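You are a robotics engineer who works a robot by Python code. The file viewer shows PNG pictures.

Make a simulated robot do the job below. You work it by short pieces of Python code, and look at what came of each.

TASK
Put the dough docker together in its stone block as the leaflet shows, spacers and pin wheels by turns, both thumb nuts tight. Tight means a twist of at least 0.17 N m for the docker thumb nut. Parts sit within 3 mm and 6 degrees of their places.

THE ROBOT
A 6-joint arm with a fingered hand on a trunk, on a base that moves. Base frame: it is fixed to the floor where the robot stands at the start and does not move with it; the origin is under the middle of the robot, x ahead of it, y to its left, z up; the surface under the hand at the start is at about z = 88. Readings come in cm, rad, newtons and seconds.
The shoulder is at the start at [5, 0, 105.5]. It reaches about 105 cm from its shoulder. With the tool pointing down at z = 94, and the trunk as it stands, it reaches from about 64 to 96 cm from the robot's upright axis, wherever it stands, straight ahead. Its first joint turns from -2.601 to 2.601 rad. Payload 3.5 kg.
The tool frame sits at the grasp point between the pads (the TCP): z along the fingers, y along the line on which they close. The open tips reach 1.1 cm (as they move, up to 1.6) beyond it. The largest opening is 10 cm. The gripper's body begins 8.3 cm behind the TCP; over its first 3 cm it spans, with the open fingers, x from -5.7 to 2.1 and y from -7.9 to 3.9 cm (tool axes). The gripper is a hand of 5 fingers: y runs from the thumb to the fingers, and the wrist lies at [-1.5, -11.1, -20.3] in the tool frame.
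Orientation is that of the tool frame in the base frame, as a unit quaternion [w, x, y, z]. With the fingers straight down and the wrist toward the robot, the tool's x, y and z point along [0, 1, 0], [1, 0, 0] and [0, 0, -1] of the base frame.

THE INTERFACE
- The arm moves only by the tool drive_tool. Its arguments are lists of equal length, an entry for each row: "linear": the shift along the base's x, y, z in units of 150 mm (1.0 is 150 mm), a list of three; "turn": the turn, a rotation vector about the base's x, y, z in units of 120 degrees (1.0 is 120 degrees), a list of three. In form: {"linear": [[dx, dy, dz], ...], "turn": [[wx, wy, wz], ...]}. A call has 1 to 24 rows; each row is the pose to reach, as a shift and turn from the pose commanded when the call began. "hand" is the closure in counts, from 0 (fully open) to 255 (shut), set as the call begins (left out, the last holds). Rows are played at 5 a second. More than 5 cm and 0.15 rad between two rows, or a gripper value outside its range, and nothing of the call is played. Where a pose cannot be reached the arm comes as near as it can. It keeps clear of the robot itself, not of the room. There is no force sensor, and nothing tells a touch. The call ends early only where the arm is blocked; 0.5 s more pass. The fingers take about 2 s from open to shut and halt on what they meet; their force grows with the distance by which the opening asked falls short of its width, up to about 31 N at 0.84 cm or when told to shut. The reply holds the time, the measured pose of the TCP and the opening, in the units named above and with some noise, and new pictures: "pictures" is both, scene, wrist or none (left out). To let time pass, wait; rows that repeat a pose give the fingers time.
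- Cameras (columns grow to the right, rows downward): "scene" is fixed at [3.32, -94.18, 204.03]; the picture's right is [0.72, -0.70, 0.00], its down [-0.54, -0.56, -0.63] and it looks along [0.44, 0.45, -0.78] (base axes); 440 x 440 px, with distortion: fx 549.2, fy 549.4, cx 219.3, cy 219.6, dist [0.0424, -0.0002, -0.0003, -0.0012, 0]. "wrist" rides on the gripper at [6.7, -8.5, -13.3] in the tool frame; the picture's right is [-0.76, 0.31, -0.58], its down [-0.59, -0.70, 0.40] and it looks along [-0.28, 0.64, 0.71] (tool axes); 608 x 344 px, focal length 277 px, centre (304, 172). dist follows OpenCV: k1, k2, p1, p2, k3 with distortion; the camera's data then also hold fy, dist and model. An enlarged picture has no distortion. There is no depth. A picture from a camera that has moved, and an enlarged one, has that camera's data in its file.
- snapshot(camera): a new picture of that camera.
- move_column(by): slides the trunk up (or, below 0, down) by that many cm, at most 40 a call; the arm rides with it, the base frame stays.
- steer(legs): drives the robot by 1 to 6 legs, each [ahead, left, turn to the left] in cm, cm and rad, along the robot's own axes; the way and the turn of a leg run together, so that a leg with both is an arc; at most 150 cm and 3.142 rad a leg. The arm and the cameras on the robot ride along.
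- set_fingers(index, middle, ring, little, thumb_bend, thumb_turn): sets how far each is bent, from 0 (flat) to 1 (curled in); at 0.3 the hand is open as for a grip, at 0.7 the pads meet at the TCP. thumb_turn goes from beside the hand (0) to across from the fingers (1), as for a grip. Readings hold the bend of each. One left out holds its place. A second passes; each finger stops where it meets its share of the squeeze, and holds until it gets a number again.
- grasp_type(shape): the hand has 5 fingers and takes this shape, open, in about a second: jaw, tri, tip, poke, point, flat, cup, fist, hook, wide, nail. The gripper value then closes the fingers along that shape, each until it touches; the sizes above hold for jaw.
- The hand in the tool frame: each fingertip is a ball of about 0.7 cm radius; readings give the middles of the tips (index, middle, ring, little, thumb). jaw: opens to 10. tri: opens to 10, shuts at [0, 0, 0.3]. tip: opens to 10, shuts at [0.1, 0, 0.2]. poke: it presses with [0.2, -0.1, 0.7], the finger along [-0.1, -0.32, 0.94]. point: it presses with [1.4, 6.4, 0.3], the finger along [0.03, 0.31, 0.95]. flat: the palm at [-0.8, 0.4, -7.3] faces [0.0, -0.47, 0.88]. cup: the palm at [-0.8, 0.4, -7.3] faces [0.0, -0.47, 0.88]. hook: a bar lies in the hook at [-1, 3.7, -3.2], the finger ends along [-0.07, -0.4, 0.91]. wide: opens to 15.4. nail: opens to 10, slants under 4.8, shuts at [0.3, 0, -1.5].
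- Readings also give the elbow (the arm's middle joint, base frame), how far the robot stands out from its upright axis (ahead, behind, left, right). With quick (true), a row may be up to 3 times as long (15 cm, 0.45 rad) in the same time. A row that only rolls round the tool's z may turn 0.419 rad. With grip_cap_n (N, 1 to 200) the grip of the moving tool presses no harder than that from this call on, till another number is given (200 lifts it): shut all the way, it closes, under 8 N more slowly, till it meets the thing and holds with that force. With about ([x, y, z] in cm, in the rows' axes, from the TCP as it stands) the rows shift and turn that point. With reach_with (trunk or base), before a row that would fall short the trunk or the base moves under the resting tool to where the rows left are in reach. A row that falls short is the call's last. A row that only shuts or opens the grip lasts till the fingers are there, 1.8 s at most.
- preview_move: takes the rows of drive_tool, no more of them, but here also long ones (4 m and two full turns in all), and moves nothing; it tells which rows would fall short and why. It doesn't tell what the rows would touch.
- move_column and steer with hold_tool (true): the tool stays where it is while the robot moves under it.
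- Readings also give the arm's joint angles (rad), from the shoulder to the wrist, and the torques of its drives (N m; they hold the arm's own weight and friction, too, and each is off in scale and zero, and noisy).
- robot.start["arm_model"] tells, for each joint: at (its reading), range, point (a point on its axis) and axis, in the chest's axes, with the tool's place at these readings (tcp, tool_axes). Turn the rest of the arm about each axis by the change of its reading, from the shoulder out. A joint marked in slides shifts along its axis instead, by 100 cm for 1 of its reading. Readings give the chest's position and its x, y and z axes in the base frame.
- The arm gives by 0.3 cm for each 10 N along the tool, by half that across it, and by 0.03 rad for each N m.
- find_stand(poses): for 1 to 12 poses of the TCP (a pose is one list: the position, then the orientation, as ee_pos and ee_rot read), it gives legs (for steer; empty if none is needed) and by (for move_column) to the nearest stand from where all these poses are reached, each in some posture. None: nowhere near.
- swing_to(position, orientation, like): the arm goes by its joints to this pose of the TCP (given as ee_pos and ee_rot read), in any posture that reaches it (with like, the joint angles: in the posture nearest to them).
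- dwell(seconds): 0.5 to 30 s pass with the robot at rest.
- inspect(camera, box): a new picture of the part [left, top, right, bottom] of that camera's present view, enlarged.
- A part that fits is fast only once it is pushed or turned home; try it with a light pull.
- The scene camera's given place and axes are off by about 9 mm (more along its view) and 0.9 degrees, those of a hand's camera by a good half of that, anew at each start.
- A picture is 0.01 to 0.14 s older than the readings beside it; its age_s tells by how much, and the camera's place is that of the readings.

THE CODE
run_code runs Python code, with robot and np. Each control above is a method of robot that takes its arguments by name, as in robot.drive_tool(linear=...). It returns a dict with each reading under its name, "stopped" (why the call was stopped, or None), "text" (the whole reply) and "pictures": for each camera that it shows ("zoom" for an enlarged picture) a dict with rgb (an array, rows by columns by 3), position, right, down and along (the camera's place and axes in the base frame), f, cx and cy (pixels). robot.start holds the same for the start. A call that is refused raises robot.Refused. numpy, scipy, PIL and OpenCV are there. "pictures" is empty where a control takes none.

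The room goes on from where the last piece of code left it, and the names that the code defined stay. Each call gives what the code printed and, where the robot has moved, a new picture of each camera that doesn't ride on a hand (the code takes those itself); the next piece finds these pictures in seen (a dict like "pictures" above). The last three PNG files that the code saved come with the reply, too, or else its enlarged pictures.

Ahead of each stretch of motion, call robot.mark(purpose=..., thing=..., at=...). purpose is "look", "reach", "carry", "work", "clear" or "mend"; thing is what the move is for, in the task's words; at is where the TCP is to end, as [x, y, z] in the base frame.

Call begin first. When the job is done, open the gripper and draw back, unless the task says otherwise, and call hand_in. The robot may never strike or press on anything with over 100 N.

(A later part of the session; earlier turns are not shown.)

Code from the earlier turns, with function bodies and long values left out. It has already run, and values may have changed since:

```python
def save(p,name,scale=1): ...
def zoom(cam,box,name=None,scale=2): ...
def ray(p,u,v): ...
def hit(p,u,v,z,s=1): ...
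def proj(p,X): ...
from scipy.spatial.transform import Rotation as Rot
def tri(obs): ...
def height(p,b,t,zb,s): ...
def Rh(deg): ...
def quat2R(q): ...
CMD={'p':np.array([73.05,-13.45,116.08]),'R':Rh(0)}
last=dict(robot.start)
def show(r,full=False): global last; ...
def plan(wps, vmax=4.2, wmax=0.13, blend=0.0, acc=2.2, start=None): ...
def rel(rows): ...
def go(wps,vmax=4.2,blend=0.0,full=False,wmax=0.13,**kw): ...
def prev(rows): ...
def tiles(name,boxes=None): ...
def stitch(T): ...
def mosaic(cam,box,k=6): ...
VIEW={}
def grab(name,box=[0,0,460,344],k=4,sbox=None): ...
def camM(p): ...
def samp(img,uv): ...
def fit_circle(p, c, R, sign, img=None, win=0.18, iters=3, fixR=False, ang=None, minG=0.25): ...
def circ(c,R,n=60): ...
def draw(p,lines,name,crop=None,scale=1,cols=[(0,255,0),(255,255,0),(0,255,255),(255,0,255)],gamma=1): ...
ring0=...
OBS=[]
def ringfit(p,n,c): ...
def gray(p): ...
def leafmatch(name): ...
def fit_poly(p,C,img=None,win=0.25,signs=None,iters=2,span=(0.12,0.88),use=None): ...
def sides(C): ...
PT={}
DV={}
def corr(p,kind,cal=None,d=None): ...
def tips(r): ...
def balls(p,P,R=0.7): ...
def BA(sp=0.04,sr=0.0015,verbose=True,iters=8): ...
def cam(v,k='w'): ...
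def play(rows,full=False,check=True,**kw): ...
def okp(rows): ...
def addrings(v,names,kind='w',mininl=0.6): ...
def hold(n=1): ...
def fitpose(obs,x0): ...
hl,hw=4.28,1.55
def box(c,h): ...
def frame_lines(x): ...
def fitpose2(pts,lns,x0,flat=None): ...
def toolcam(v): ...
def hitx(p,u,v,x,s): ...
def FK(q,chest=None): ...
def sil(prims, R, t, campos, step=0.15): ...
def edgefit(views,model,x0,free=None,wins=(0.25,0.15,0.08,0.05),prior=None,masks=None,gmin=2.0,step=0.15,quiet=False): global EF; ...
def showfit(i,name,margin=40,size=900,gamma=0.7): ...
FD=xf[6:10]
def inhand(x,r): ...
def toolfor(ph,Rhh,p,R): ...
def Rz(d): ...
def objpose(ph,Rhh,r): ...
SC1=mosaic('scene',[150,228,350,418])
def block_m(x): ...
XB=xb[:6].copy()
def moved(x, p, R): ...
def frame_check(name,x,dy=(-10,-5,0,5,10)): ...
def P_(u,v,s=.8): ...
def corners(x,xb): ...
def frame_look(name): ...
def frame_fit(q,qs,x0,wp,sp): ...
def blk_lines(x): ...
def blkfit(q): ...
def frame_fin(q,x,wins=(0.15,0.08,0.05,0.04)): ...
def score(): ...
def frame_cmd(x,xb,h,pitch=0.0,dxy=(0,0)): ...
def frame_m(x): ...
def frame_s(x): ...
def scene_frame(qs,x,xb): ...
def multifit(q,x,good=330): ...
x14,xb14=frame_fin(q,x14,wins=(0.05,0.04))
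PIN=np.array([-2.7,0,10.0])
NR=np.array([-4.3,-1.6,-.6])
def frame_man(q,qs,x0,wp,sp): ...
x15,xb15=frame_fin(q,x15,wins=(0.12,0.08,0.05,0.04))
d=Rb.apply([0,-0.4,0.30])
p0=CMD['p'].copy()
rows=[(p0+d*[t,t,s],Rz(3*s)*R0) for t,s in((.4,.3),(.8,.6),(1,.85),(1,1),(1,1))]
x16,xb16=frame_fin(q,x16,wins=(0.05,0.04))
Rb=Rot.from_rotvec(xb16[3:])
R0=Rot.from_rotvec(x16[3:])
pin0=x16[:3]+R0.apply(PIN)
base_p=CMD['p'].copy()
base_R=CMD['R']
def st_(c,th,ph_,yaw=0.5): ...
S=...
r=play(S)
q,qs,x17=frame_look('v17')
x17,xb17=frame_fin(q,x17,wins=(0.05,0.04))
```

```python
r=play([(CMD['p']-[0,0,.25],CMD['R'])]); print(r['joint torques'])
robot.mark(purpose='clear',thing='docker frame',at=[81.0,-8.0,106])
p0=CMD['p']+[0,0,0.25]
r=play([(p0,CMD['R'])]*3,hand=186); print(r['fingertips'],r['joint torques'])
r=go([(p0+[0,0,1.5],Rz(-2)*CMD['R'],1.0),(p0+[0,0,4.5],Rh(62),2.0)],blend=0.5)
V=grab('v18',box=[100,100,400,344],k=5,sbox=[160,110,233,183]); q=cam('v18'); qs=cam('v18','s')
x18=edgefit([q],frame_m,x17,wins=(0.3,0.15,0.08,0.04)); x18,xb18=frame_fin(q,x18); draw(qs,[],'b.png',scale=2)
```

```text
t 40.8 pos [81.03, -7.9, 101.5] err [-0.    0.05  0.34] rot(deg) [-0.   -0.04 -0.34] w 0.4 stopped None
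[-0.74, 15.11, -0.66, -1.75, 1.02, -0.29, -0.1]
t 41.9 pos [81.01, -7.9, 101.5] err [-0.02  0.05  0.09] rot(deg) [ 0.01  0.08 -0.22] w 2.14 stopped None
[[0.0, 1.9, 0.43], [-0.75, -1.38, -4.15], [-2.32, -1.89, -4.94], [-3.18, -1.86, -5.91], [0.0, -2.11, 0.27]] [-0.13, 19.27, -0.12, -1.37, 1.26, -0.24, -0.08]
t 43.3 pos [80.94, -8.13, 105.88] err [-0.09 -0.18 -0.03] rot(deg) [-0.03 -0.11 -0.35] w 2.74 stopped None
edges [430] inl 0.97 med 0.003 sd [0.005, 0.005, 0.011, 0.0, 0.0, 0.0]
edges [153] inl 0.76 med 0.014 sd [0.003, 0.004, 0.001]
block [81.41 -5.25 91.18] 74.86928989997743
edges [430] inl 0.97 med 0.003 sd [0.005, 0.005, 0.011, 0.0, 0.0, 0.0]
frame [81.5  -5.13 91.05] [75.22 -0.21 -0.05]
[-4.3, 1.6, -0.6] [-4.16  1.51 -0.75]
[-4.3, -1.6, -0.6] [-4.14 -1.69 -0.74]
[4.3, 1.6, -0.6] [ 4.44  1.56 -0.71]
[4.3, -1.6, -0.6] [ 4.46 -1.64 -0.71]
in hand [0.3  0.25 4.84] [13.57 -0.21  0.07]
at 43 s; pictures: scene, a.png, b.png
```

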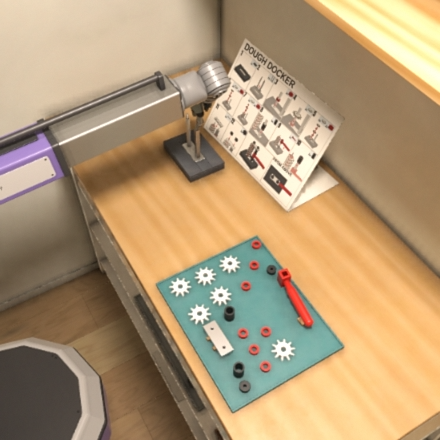

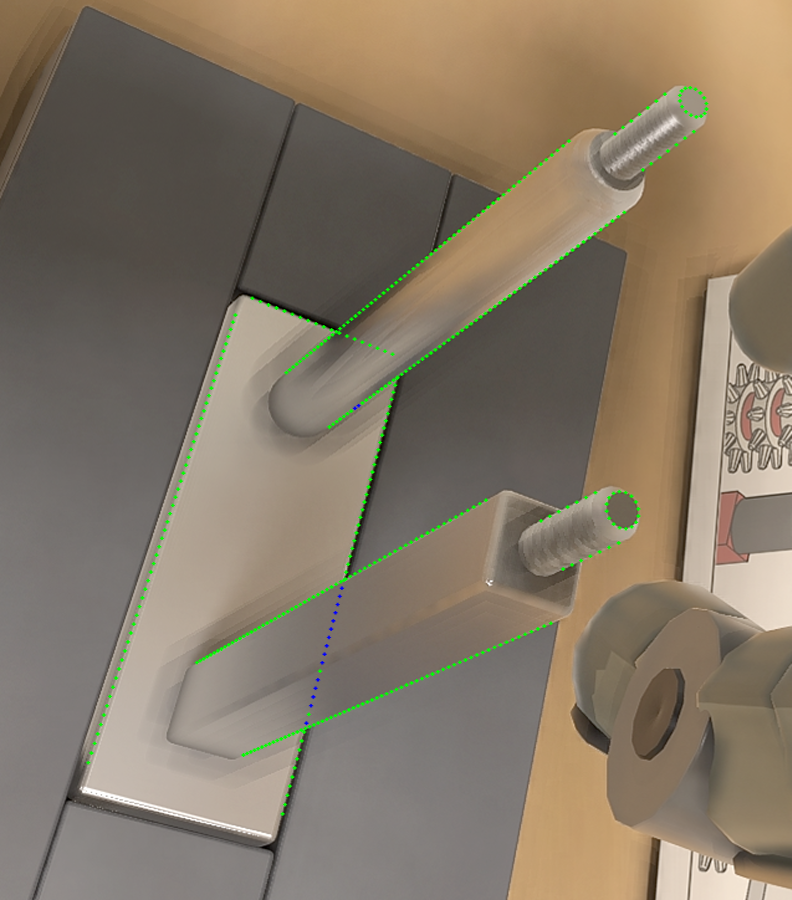

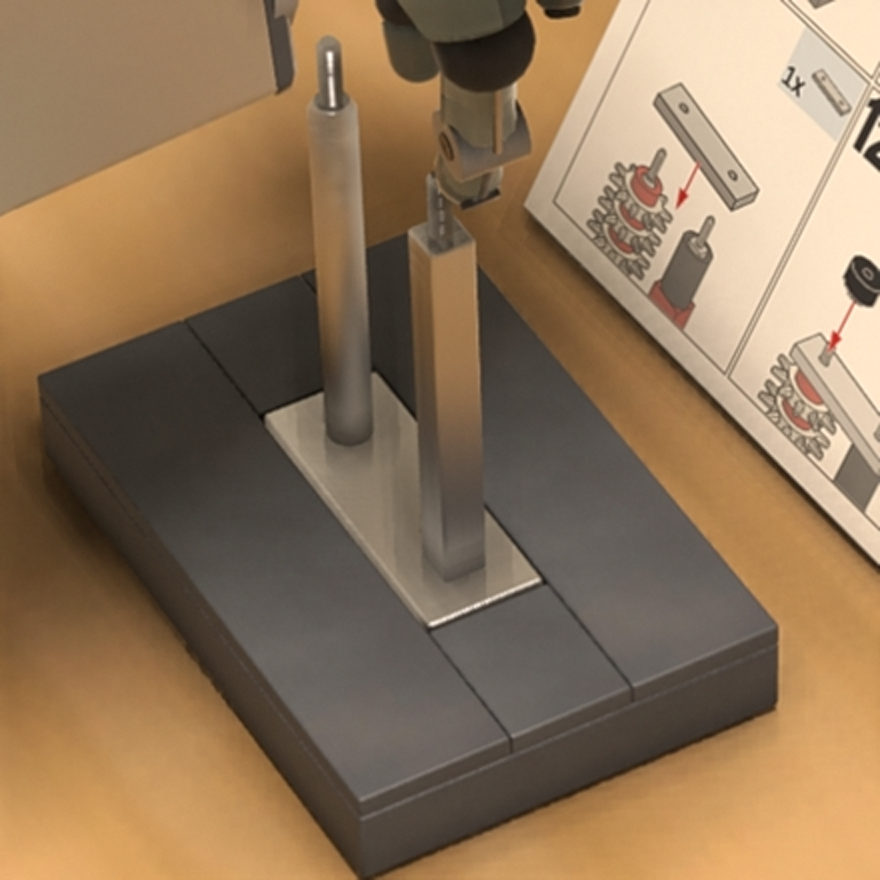

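```python
def post_m(x):
    L,W,a,H=FD
    return [('box',[-2.7,0,5.3],[a,a,5.0],0.07,(2,)),('cyl',[2.7,0,.3],[2.7,0,10.2],.6),('line',[L-.02,-W+.1,-.02],[L-.02,W-.1,-.02]),('line',[-L+.1,-W+.02,-.02],[L-.1,-W+.02,-.02]),('line',[-L+.1,W-.03,-.03],[L-.1,W-.03,-.03])]
XF=edgefit([qs],post_m,np.r_[81.5,-5.35,91.08,0,0,np.radians(75.22)],free=[0,1,5],wins=(0.2,0.1,0.06)); print(XF[:3],np.degrees(XF[5]))
XB=np.r_[81.49,-5.39,91.1,0,0,np.radians(75.22)]
AX=XF[:3]+Rot.from_rotvec(XF[3:]).apply([2.7,0,0]); SQ=XF[:3]+Rot.from_rotvec(XF[3:]).apply([-2.7,0,0]); print(AX,SQ)
c=PT['sp3']; robot.mark(purpose='reach',thing='spacer',at=[c[0],c[1],90.2])
r=go([([77.5,-15,106],Rh(45)),([c[0]+1.5,c[1]+3,96],Rh(-12)),([c[0],c[1],92.3],Rh(-15),1.8)],blend=2.5,hand=166); print(r['fingertips'],r['bend'],r['joint torques'])
V=grab('v19',box=[100,100,400,344],k=5,sbox=[210,250,283,323]); q=cam('v19'); qs=cam('v19','s')
draw(q,balls(q,tips(r)[[0,4]])+[circ(c,1.15)],'a.png',scale=0.75,gamma=0.7); draw(qs,balls(qs,tips(r)[[0,4]]),'b.png',scale=2,gamma=0.8)
```

```text
edges [370] inl 0.79 med 0.009 sd [0.005, 0.006, 0.001]
[81.55 -5.31 91.08] 75.06276128746416
[82.24 -2.7  91.08] [80.85 -7.92 91.08]
t 47.4 pos [59.3, -47.74, 92.57] err [0.2  0.02 0.27] rot(deg) [0.02 0.16 0.05] w 3.41 stopped None
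[[-0.01, 2.37, 0.47], [-0.92, -1.18, -3.25], [-2.27, -1.67, -4.03], [-3.35, -1.59, -4.89], [0.0, -2.47, 0.23]] [0.56, 0.91, 0.94, 0.96, 0.57, 1.0] [-0.71, 16.52, -0.62, -4.26, 0.9, 0.28, -0.05]
at 47 s; pictures: scene, a.png, b.png
```

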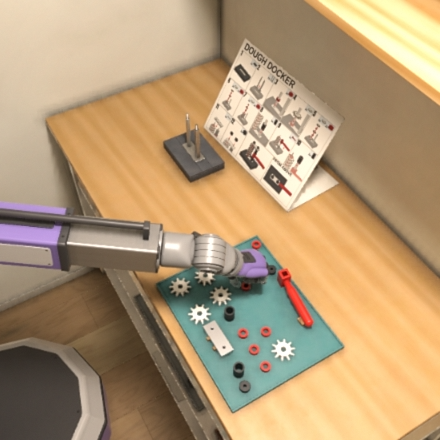

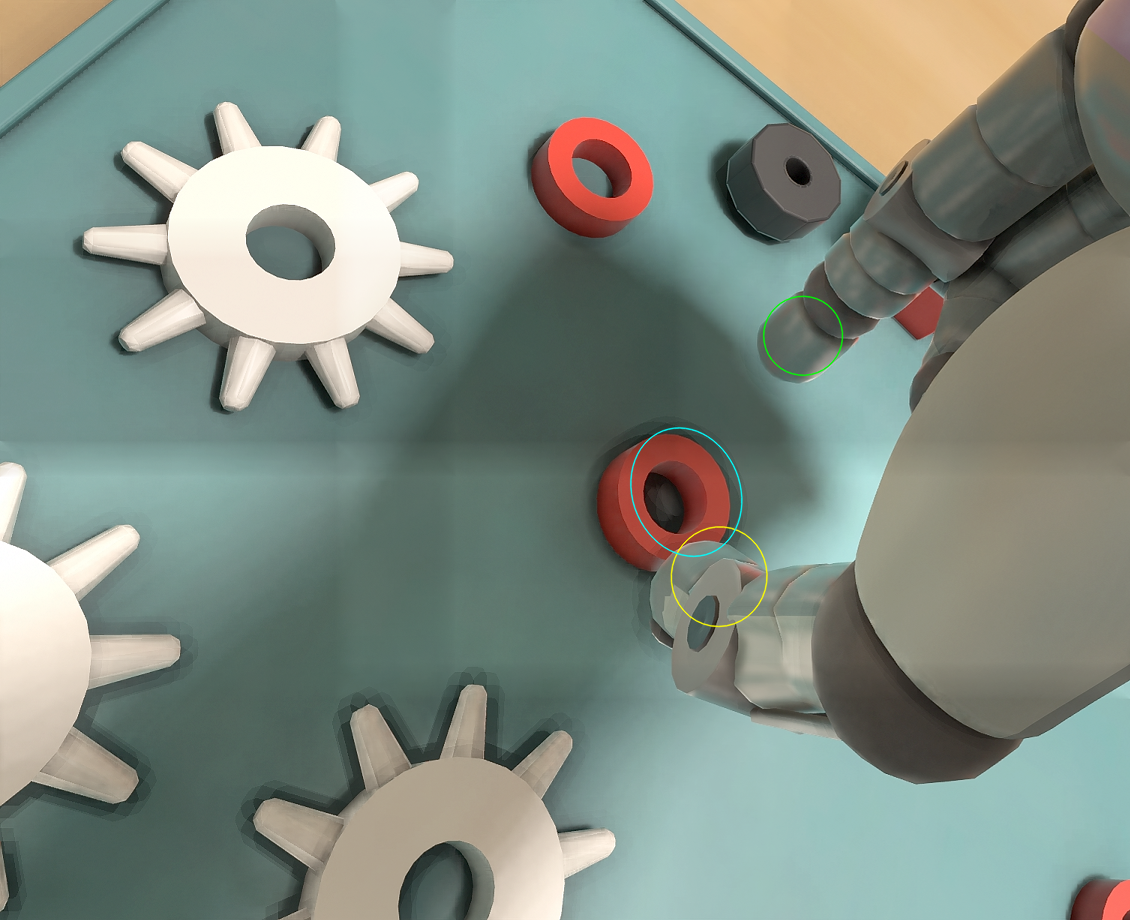

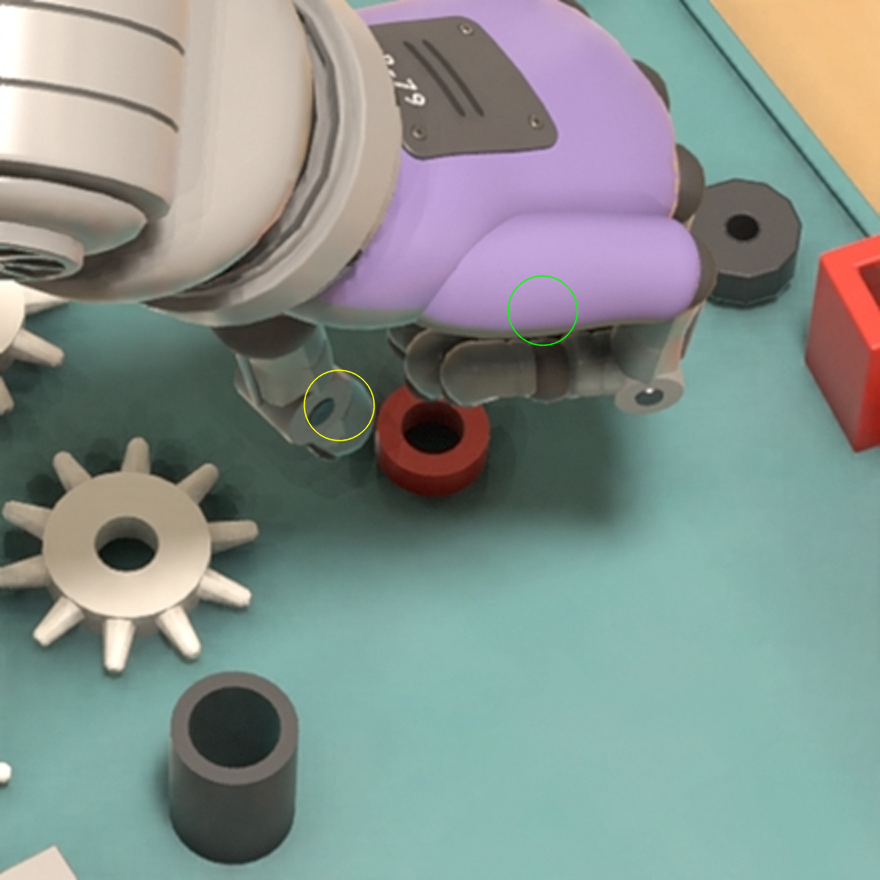

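```python
addrings('v19',list(ring0),mininl=0.5)
BA(sp=0.12,sr=0.002,verbose=False)
for v in DV: print(v,'true-read',DV[v][:3],np.degrees(DV[v][3:]),'true-cmd',DV[v][:3]+VIEW[v]['r']['ee_pos']-VIEW[v]['cmd'][0])
q=cam('v19'); qs=cam('v19','s')
def truepose(v):
    r=VIEW[v]['r']; return np.array(r['ee_pos'])+DV[v][:3], Rot.from_rotvec(DV[v][3:])*quat2R(r['ee_rot'])
tp,tR=truepose('v19')
X,e=tri([(q,703,592,.75),(qs,338,416,2)]); print('thumb',tR.inv().apply(X-tp),e)
X,e=tri([(q,660,640,.75),(qs,322,455,2)]); print('nail',tR.inv().apply(X-tp),e)
tc=toolcam('v19'); print('index',hitx(tc,797,345,0,.75),'thumb',hitx(tc,703,592,0,.75))
print('ring in tool',tR.inv().apply(PT['sp3']-tp),PT['sp3'])
draw(q,[circ(PT['sp3'],1.15)],'a.png',crop=[750,350,1250,950],scale=1.6,gamma=0.6)
```

```text
sp2 [-0.24  0.21  0.  ] 0.645 1.14; sp3 [-0.19  0.23  0.  ] 0.647 1.138; w3 [-0.2   0.16  0.  ] 0.648 1.68; 
rms 0.11226866038676625 w [0.15 0.4  0.14] [-0.03  0.1   0.23] +- [0.06 0.06 0.09] [0.1  0.14 0.11] 
s [-0.13 -0.48 -1.02] [0.13 0.56 0.66]
extra [array([ 0.32,  0.18,  0.46, -0.18, -0.2 ,  0.47, -0.14, -1.07]), array([-1.36,  0.2 , -1.35, -0.63,  1.63,  0.83])]
v0 true-read [-0.11  0.06  0.07] [ 0.03  0.02 -0.02] true-cmd [-0.08  0.13  0.04]
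v1 true-read [ 0.09  0.02 -0.02] [ 0.04 -0.02  0.05] true-cmd [3.27 8.18 0.68]
v2 true-read [-0.    0.05 -0.03] [ 0.   -0.03 -0.04] true-cmd [ 0.04  0.13 -0.  ]
v3b true-read [-0.01  0.01  0.02] [ 0.01 -0.01 -0.04] true-cmd [0.15 0.   0.13]
v4 true-read [-0.01 -0.05 -0.1 ] [-0.03 -0.02 -0.03] true-cmd [-0.24 -0.19 -0.15]
v19 true-read [ 0.11 -0.1   0.09] [-0.01  0.   -0.  ] true-cmd [ 0.32 -0.08  0.36]
thumb [-0.01 -2.67  0.58] [0.02, 0.02]
nail [-0.12 -3.14  1.59] [0.05, 0.05]
index [0.   2.17 0.54] thumb [-0.   -2.66  0.54]
ring in tool [ 0.03 -0.32  2.94] [ 59.11 -47.73  89.73]
at 47 s; pictures: a.png
```

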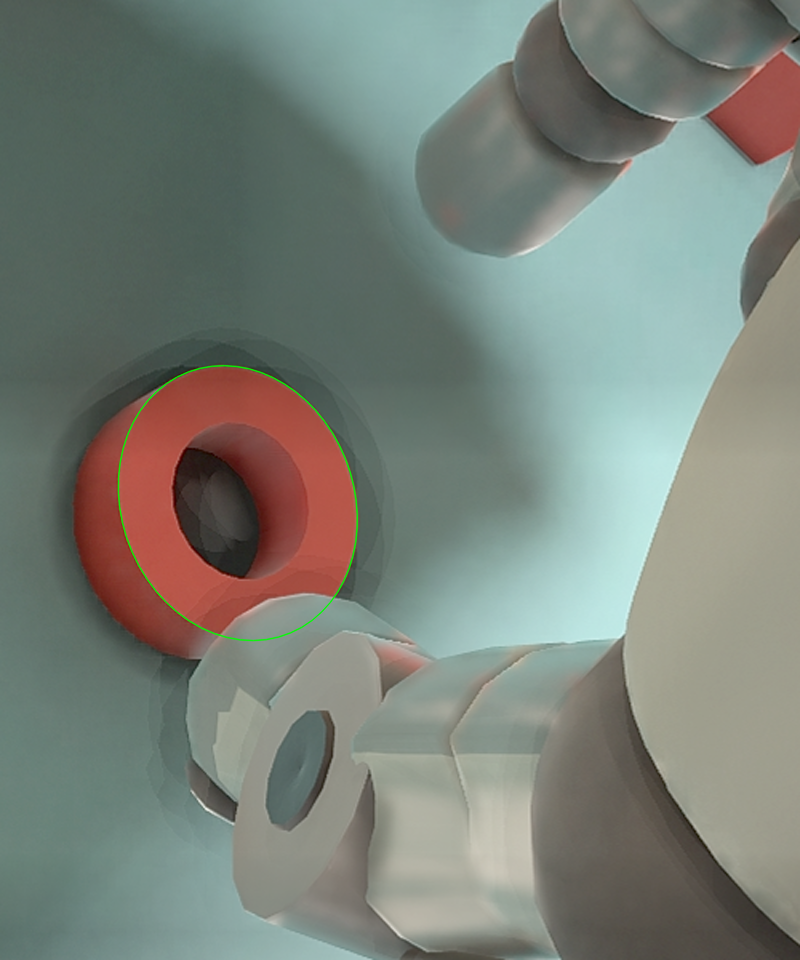

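```python
r=go([(CMD['p']+[-0.04,0,-2.42],None)],vmax=0.9); print(r['fingertips'],r['joint torques'])
V=grab('v20',box=[200,130,400,330],k=5,sbox=[210,250,283,323]); q=cam('v20'); qs=cam('v20','s')
draw(q,[],'a.png',scale=0.9,gamma=0.6); draw(qs,[],'b.png',scale=3.5,crop=[100,130,320,300],gamma=0.6)
a,b=ringfit(q,'sp3',PT['sp3']); print(a['c'],a['R'],b['c'],b['R'],a['inl'],b['inl'])
```

```text
t 48.3 pos [59.31, -47.75, 90.05] err [0.25 0.01 0.17] rot(deg) [0.11 0.23 0.05] w 3.48 stopped None
[[-0.01, 2.37, 0.47], [-0.92, -1.18, -3.25], [-2.27, -1.67, -4.03], [-3.35, -1.59, -4.89], [0.0, -2.47, 0.23]] [-0.41, 15.3, -0.82, -5.19, 0.76, 0.08, -0.07]
[ 59.16 -47.77  89.73] 0.6548986025498595 [ 59.16 -47.77  89.73] 1.1502541659627703 1.0 0.8222222222222222
at 48 s; pictures: scene, a.png, b.png
```

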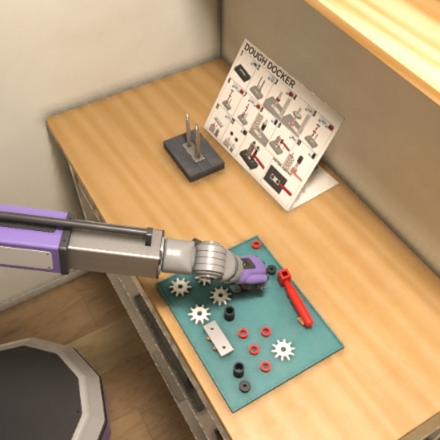

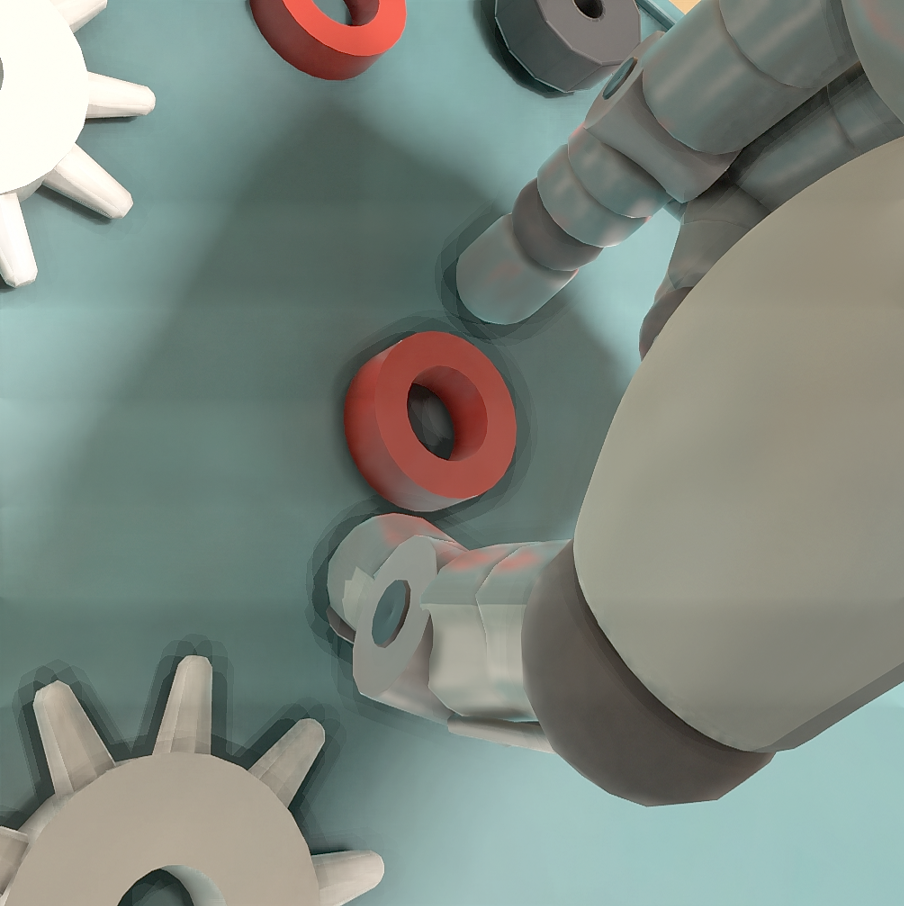

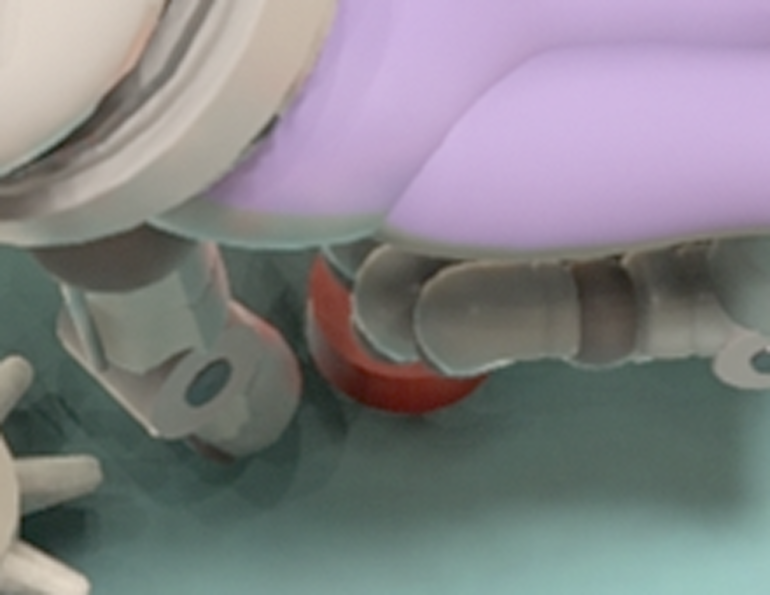

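```python
r=play(hold(1),hand=255,grip_cap_n=5,check=False); print(r['fingertips'],r['joint torques'])
robot.mark(purpose='carry',thing='spacer',at=[AX[0],AX[1],102.3])
r=go([(CMD['p']+[0,0,2.5],None)],vmax=0.8); print(r['fingertips'],r['joint torques'])
V=grab('v21',box=[230,150,370,300],k=6); q=cam('v21')
draw(q,[],'a.png',scale=1.0,gamma=0.6)
```

```text
t 49.9 pos [59.3, -47.74, 90.05] err [0.24 0.02 0.17] rot(deg) [0.02 0.16 0.05] w 1.55 stopped None
[[0.11, 1.61, 0.36], [-0.88, -1.36, -3.86], [-2.34, -1.77, -4.55], [-3.22, -1.71, -5.28], [-0.02, -1.62, 0.33]] [-0.01, 14.92, -0.59, -5.0, 0.73, 0.09, -0.11]
t 51.2 pos [59.1, -47.72, 92.43] err [0.04 0.04 0.05] rot(deg) [0.02 0.16 0.05] w 0.31 stopped None
[[0.19, 0.62, 0.26], [-0.83, -1.35, -3.4], [-2.23, -1.68, -4.36], [-3.32, -1.67, -5.22], [-0.05, -1.05, 0.16]] [0.31, 17.0, -0.54, -4.45, 0.95, 0.25, -0.06]
at 51 s; pictures: scene, a.png
```

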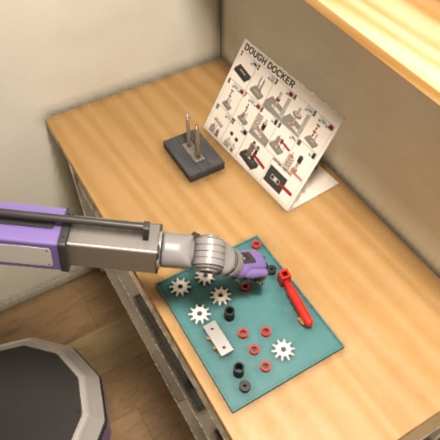

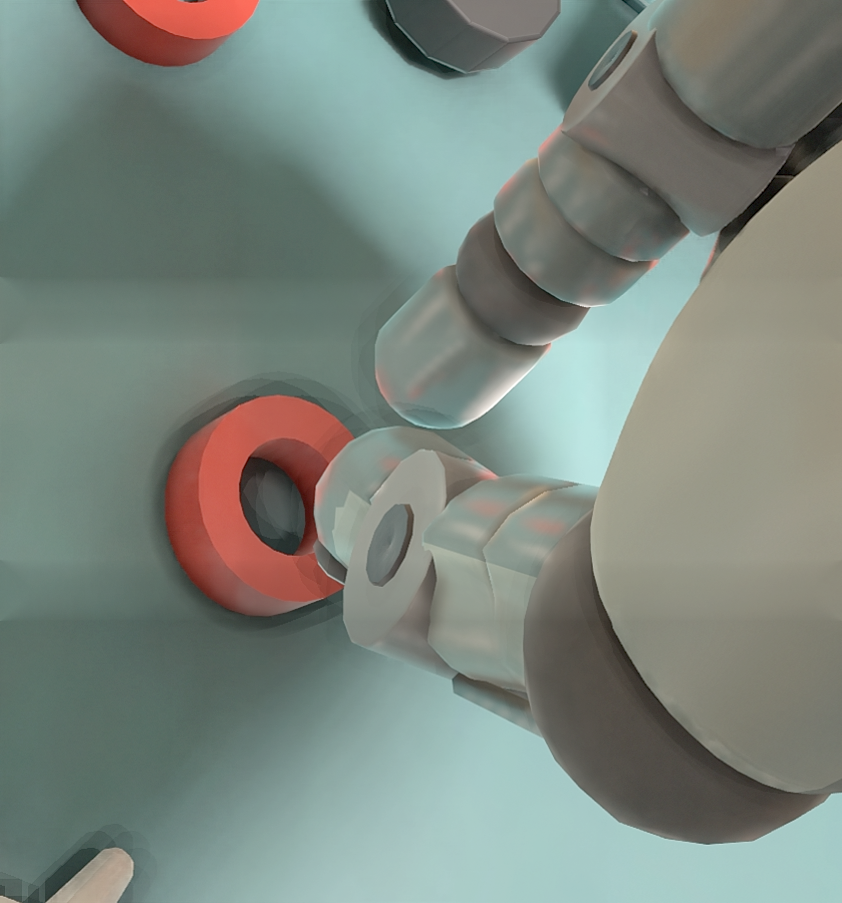

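```python
robot.mark(purpose='mend',thing='spacer',at=[59.1,-47.7,89.4])
r=robot.grasp_type(shape='nail'); show(r); print(r['fingertips'],r['bend'])
r=play(hold(7),hand=168,check=False); print(r['fingertips'],r['bend'],r['joint torques'])
V=grab('v22',box=[200,130,400,330],k=5,sbox=[210,250,283,323]); q=cam('v22'); qs=cam('v22','s')
draw(q,balls(q,tips(r)[[0,4]]),'a.png',scale=0.9,gamma=0.6); draw(qs,balls(qs,tips(r)[[0,4]]),'b.png',scale=3.5,crop=[80,100,340,300],gamma=0.6)
a,b=ringfit(q,'sp3',PT['sp3']); print(a['c'],a['R'],b['c'],b['R'],a['inl'],b['inl'])
```

```text
t 52.1 pos [59.08, -47.71, 92.45] err [0.02 0.05 0.07] rot(deg) [0.02 0.16 0.05] w 9.86 stopped None
[[0.0, 5.18, 0.12], [-0.81, -1.25, -3.2], [-2.42, -1.7, -4.13], [-3.29, -1.52, -4.9], [0.0, -5.59, 0.39]] [0.34, 0.91, 0.93, 0.96, 0.3, 1.0]
t 55.1 pos [59.08, -47.71, 92.45] err [0.02 0.05 0.07] rot(deg) [0.02 0.16 0.05] w 3.45 stopped None
[[0.17, 2.42, -1.45], [-1.0, -1.14, -3.33], [-2.42, -1.7, -4.13], [-3.29, -1.52, -4.9], [0.2, -2.43, -1.48]] [0.68, 0.91, 0.94, 0.96, 0.46, 1.0] [-0.02, 16.22, -0.44, -4.75, 0.87, 0.34, -0.1]
[ 58.79 -47.69  89.73] 0.6523665176718301 [ 58.79 -47.69  89.73] 1.1444913934509446 1.0 0.9
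at 55 s; pictures: scene, a.png, b.png
```

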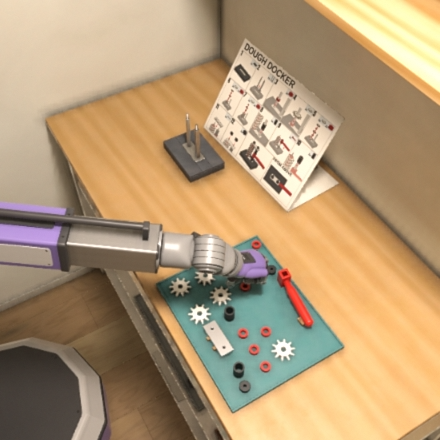

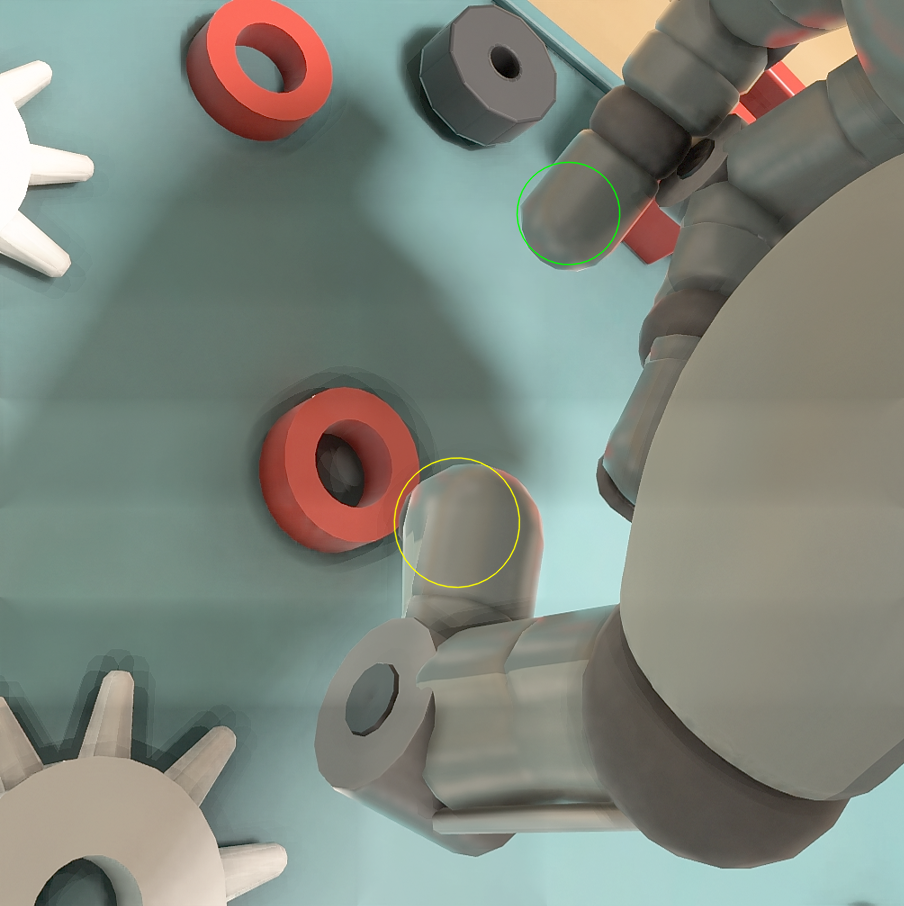

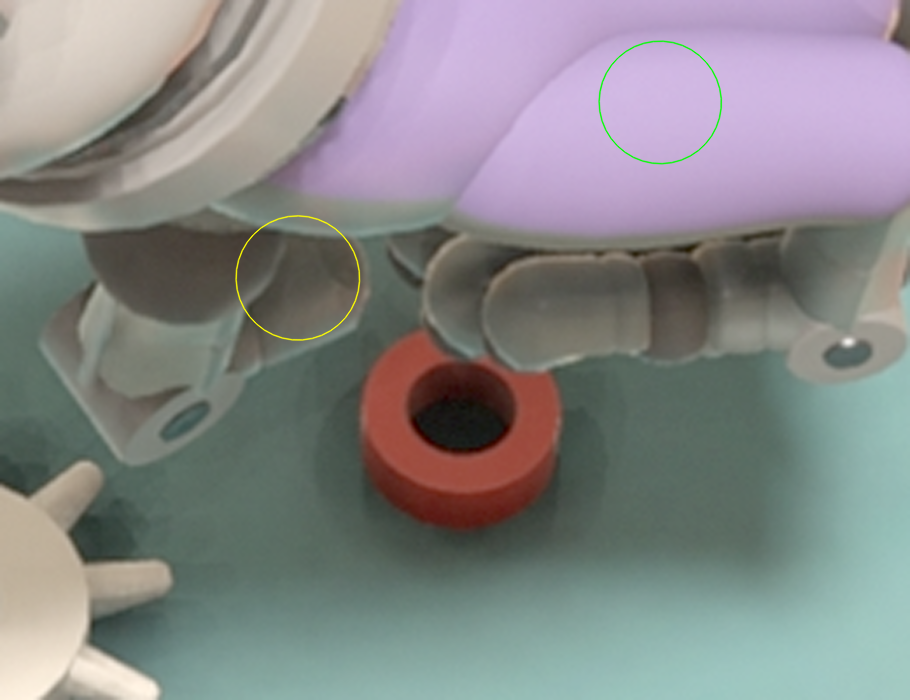

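```python
s1=corr(SC1,'s'); ZT=PT['sp3'][2]-0.8; print('tray',ZT)
a,b=ringfit(qs,'sp3',PT['sp3']); print(a['c'],b['c'],a['inl'],b['inl'])
OBS=[o for o in OBS]; POS={n:PT[n].copy() for n in ring0}; POS['sp3']=(a['c']+b['c'])/2
for n,uv,h in [('sl1',(407,418),3.3),('sl2',(455,707),3.3),('n1',(623,210),1.3),('n2',(486,806),1.3),('hub',(689,233),3.9),('hend',(820,495),2.0),('ph1',(318,514),1.5),('ph2',(380,609),1.5)]:
    POS[n]=hit(s1,*uv,ZT+h,.85); print(n,POS[n])
TR=np.array([hit(s1,*uv,ZT+0.4,.85) for uv in[(38,287),(545,45),(984,603),(425,935)]]); print(TR,sides(TR))
RIMH=0.4
def obstacles(skip):
    O=[]
    for n,p in POS.items():
        if n in skip: continue
        if n[:2]=='sp': O.append((*p[:2],1.15,ZT+.8))
        elif n[0]=='w': O+= [(*p[:2],2.75,ZT+.6),(*p[:2],1.7,ZT+.8)]
        elif n[:2]=='sl': O.append((*p[:2],1.2,ZT+3.4))
        elif n[0]=='n': O.append((*p[:2],1.25,ZT+1.35))
    if 'hub' in POS and 'hub' not in skip:
        O.append((*POS['hub'][:2],1.7,ZT+4)); O+=[(*(POS['hub']+(POS['hend']-POS['hub'])*t)[:2],1.2,ZT+3.2) for t in np.linspace(.1,1,14)]
    if 'ph1' in POS and 'ph1' not in skip: O+=[(*(POS['ph1']+(POS['ph2']-POS['ph1'])*t)[:2],2.0,ZT+1.6) for t in np.linspace(-.15,1.15,8)]
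    for i in range(4):
        a,b=TR[i],TR[(i+1)%4]; n=np.array([(b-a)[1],-(b-a)[0],0]); n/=np.linalg.norm(n); n*=np.sign(n@(a-TR.mean(0)))
        O+=[(*(a+(b-a)*t+n*.2)[:2],.2,ZT+RIMH) for t in np.linspace(0,1,120)]
    return np.array(O)
def hand_sph(w,shape='nail'):
    h=w/2
    S=[(-1,-1.14,-3.3,.85),(-1,1,-3.1,.8),(-1,2.8,-3.7,1.0),(-2.4,-1.7,-4.1,.85),(-2.7,.5,-3.6,.85),(-3,2.5,-4,1),(-3.3,-1.5,-4.9,.85),(-4,.3,-4.6,.85),(-4.7,2,-5,1)]
    if shape=='nail': S+=[(.2,h+.7,-1.45,.8),(.2,h+1.05,-1.1,.45),(.3,h+1.6,-2.4,.8),(.4,h+3,-4.5,1.2),(.2,-h-.7,-1.48,.8),(.2,-h-2,-1.6,.85),(.7,-h-3.3,-1.8,1.1),(-.3,-h-3.3,-1.8,1.1),(.2,-h-3.3,-4.5,1.3)]
    else: S+=[(0,h+.6,.5,.7),(0,h+1,-1,.8),(0.1,h+1.3,-3.5,1.2),(0,-h-.8,.5,.8),(0,-h-1.4,.8,.45),(0.5,-h-2.3,-1.7,1.1),(-.5,-h-2.3,-1.7,1.1)]
    return np.array(S)
def clearance(n,h,w,shape='nail',skip=()):
    S=hand_sph(w,shape); c=np.array([.18,0,0]) if shape=='nail' else np.zeros(3); tz=ZT-0.65 if shape=='nail' else ZT+1.2
    X=np.r_[POS[n][:2],tz]+Rh(h).apply(S[:,:3]-c); O=obstacles([n]+list(skip))
    dr=np.maximum(np.linalg.norm(X[:,None,:2]-O[None,:,:2],axis=2)-O[None,:,2],0); dz=np.maximum(X[:,None,2]-O[None,:,3],0)
    return (np.hypot(dr,dz)-S[:,3:4]).min()
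hs=np.arange(-150,30,10); print('   ',hs)
for n in ring0: print(n,np.array([round(clearance(n,h,3.4 if n[0]=='s' else 5.0),1) for h in hs]))
```

```text
tray 88.92672079412031
[ 58.87 -47.69  89.73] [ 58.87 -47.69  89.73] 0.9555555555555556 0.7444444444444445
sl1 [ 50.36 -50.54  92.23]
sl2 [ 41.82 -61.7   92.23]
n1 [ 66.94 -49.19  90.23]
n2 [ 40.23 -65.1   90.23]
hub [ 66.72 -53.3   92.83]
hend [ 61.24 -66.01  90.93]
ph1 [ 44.75 -50.44  90.43]
ph2 [ 43.42 -55.68  90.43]
[[ 44.14 -31.79  89.33]
 [ 72.26 -39.22  89.33]
 [ 63.03 -74.18  89.33]
 [ 34.73 -66.86  89.33]] (array([29.08, 36.17, 29.23, 36.31]), array([ -14.8 , -104.79,  165.49,   74.97]))
    [-150 -140 -130 -120 -110 -100  -90  -80  -70  -60  -50  -40  -30  -20  -10    0   10   20]
sp1 [-0.4 -0.4 -0.4 -0.4 -0.4 -0.4 -0.4 -0.4 -0.4 -0.4 -0.4 -0.4 -0.2 -0.2 -0.2 -0.2 -0.3 -0.4]
sp2 [-0.6 -0.6 -0.5  0.   0.8  0.5 -0.1 -0.6 -0.7 -0.8 -0.8 -0.8 -0.7 -0.6 -0.3  0.3 -0.2 -0.4]
sp3 [-0.4 -0.1 -0.3 -0.5 -0.6 -0.6 -0.5 -0.2  0.5 -0.1 -0.5 -0.6 -0.8 -0.8 -0.8 -0.6 -0.5  0.2]
sp4 [ 0.5  0.8 -0.1 -0.9 -1.1 -1.1 -1.1 -0.8 -0.5 -1.1 -1.1 -1.1 -1.1 -1.1 -1.1 -1.1 -1.1 -1.1]
sp5 [ 0.9  0.9  0.5  0.2 -0.  -0.1 -0.1  0.  -0.  -0.7 -0.8 -0.8 -0.8 -0.7 -0.6 -0.8 -0.8 -0.8]
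sp6 [-0.7 -0.2 -0.4 -0.8 -0.8 -0.8 -0.8 -0.5 -0.6 -1.1 -1.1 -1.1 -1.1 -1.1 -0.4 -0.9 -0.8 -0.9]
sp7 [-0.6 -0.2 -0.5 -0.8 -0.8 -0.8 -0.8 -0.5  0.2 -0.  -0.8 -1.1 -1.1 -1.  -0.6 -0.6 -0.7 -0.2]
w1 [-0.4 -0.3 -0.3 -0.2 -0.2 -0.2 -0.2 -0.3 -0.3 -0.4 -0.4 -0.3 -0.3 -0.3 -0.3 -0.3 -0.3 -0.4]
w2 [-0.3 -0.3 -0.3 -0.3 -0.3 -0.3 -0.3 -0.3 -0.3 -0.3 -0.4 -0.6 -0.8 -0.8 -0.8 -0.7 -0.6  0. ]
w3 [-0.3 -0.3 -0.3 -0.3 -0.3 -0.3 -0.3 -0.3 -0.3 -0.3 -0.3 -0.6 -0.7 -0.8 -0.8 -0.7 -0.6 -0.1]
w4 [ 0.2  0.  -0.7 -0.8 -0.8 -0.8 -0.8 -0.6 -0.5 -0.4 -0.1 -0.1 -0.5 -0.6 -0.8 -0.8 -0.8 -0.6]
w5 [-0.5  0.1 -0.6 -0.8 -0.8 -0.8 -0.8 -0.8 -0.5 -0.4 -0.6 -0.4 -0.3 -0.3 -0.3 -0.3 -0.4 -0.4]
w6 [ 1.6  1.7  0.8 -0.2 -0.8 -0.8 -0.8 -0.8 -0.1 -0.7 -0.8 -0.8 -0.7 -0.7 -0.8 -0.8 -0.8 -0.5]
at 55 s; pictures: none, as the robot has not moved
```

```python
tc=toolcam('v22'); r22=VIEW['v22']['r']
print('IP disc',hitx(tc,372,700,1.1,.9),'thumb tip',hitx(tc,472,530,.2,.9),'index tip',hitx(tc,575,215,.17,.9),'index DIP',hitx(tc,640,135,.2,.9),'mid tip',hitx(tc,650,470,-1,.9),'mid nail',hitx(tc,600,490,-.8,.9))
Ri=quat2R(r22['ee_rot']).inv(); ts=dict(qs); ts.update(position=Ri.apply(qs['position']-np.array(r22['ee_pos'])),right=Ri.apply(qs['right']),down=Ri.apply(qs['down']),along=Ri.apply(qs['along']))
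def S_(u,v): return (u/3.5+80,v/3.5+100)
for n,u,x_ in [('IP disc',(186,418),-.75),('IP corner',(128,462),-.75),('tip',(308,280),.2),('distal low',(300,352),-.3),('tip low',(355,328),-.2)]: print(n,hitx(ts,*S_(*u),x_,1))
p=zoom('scene',[244,230,272,258],'a.png',2); p2=zoom('scene',[222,392,250,420],'b.png',2)
ZR=corr(p2,'s')
```

```text
IP disc [ 1.1  -5.09 -2.84] thumb tip [ 0.2  -2.64 -1.89] index tip [ 0.17  2.26 -1.67] index DIP [ 0.2   3.17 -2.71] mid tip [-1.   -1.47 -3.1 ] mid nail [-0.8  -1.71 -2.56]
IP disc [-0.75 -4.45 -1.4 ]
IP corner [-0.75 -5.21 -1.08]
tip [ 0.2  -2.26 -1.27]
distal low [-0.3  -2.66 -0.75]
tip low [-0.2  -1.85 -0.49]
at 55 s; pictures: a.png, b.png
```

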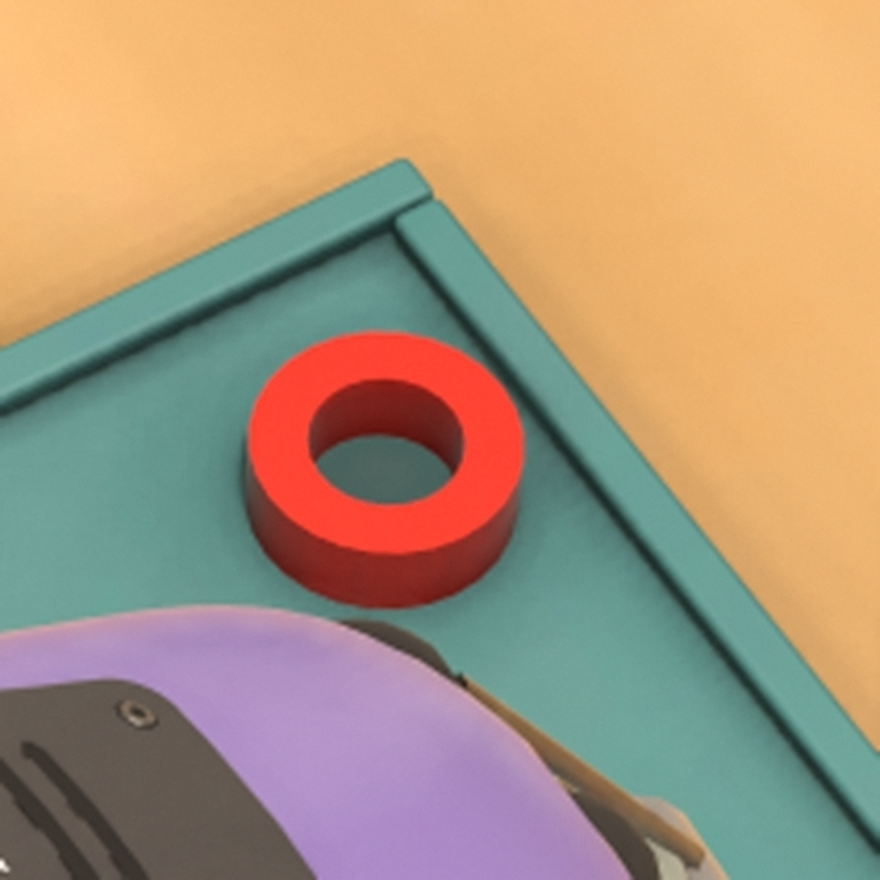

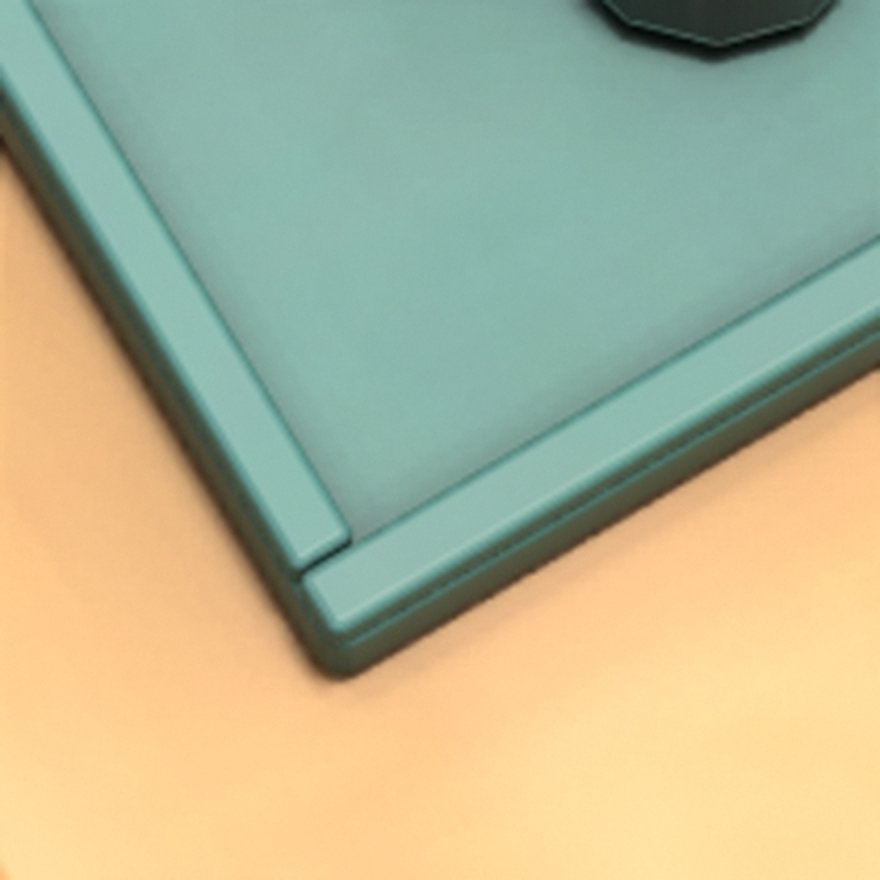

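```python
RIMH=0.25
def hand_sph(w,shape='nail'):
    h=w/2
    S=[(-1,-1.14,-3.3,.85),(-1,1,-3.1,.8),(-1,2.8,-3.7,1.0),(-2.4,-1.7,-4.1,.85),(-2.7,.5,-3.6,.85),(-3,2.5,-4,1),(-3.3,-1.5,-4.9,.85),(-4,.3,-4.6,.85),(-4.7,2,-5,1)]
    if shape=='nail': S+=[(.2,h+.7,-1.45,.72),(.2,h+.9,-1.05,.4),(.3,h+1.6,-2.6,.8),(.4,h+3,-4.5,1.2),(.1,-h-.7,-1.48,.8),(.1,-h-1.8,-1.75,.8),(.5,-h-3.05,-2.0,.9),(-.4,-h-3.05,-2.0,.9),(.1,-h-3.3,-4.5,1.3)]
    else: S+=[(0,h+.6,.5,.7),(0,h+1,-1,.8),(0.1,h+1.3,-3.5,1.2),(0,-h-.8,.5,.8),(0,-h-1.4,.8,.45),(0.5,-h-2.3,-1.7,1.1),(-.5,-h-2.3,-1.7,1.1)]
    return np.array(S)
print([(h,round(clearance('sp3',h,3.4),2)) for h in range(-80,-54,4)])
c=POS['sp3']; H=-68; Rn=Rh(H); off=Rn.apply([0.15,-0.15,0])
r=go([(np.r_[c[:2]-off[:2],91.3],Rh(-58)),(np.r_[c[:2]-off[:2],89.7],Rn)],vmax=1.5,blend=0.5); print(r['fingertips'],r['joint torques'])
V=grab('v23',box=[230,120,400,300],k=6,sbox=[210,250,283,323]); q=cam('v23'); qs=cam('v23','s')
draw(q,balls(q,tips(r)[[0,4]]),'a.png',scale=0.8,gamma=0.6); draw(qs,balls(qs,tips(r)[[0,4]]),'b.png',scale=3.5,crop=[80,100,340,320],gamma=0.6)
a,b=ringfit(q,'sp3',c); print(a['c'],a['R'],b['c'],b['R'],a['inl'],b['inl'],quat2R(r['ee_rot']).inv().apply(a['c']-r['ee_pos']))
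```

```text
[(-80, np.float64(0.37)), (-76, np.float64(0.6)), (-72, np.float64(0.86)), (-68, np.float64(0.73)), (-64, np.float64(0.44)), (-60, np.float64(0.19)), (-56, np.float64(-0.02))]
t 57.2 pos [58.74, -47.8, 89.69] err [-0.05  0.08 -0.01] rot(deg) [-0.04  0.22 -0.1 ] w 3.45 stopped None
[[0.17, 2.42, -1.45], [-1.0, -1.14, -3.33], [-2.42, -1.7, -4.13], [-3.29, -1.52, -4.9], [0.2, -2.43, -1.48]] [0.11, 16.47, -0.11, -5.62, -0.03, 0.49, -0.1]
[ 58.71 -47.75  89.73] 0.6487251517113468 [ 58.71 -47.75  89.73] 1.1405176546023552 0.8555555555555555 0.7666666666666667 [-0.01 -0.06 -0.04]
at 57 s; pictures: scene, a.png, b.png
```

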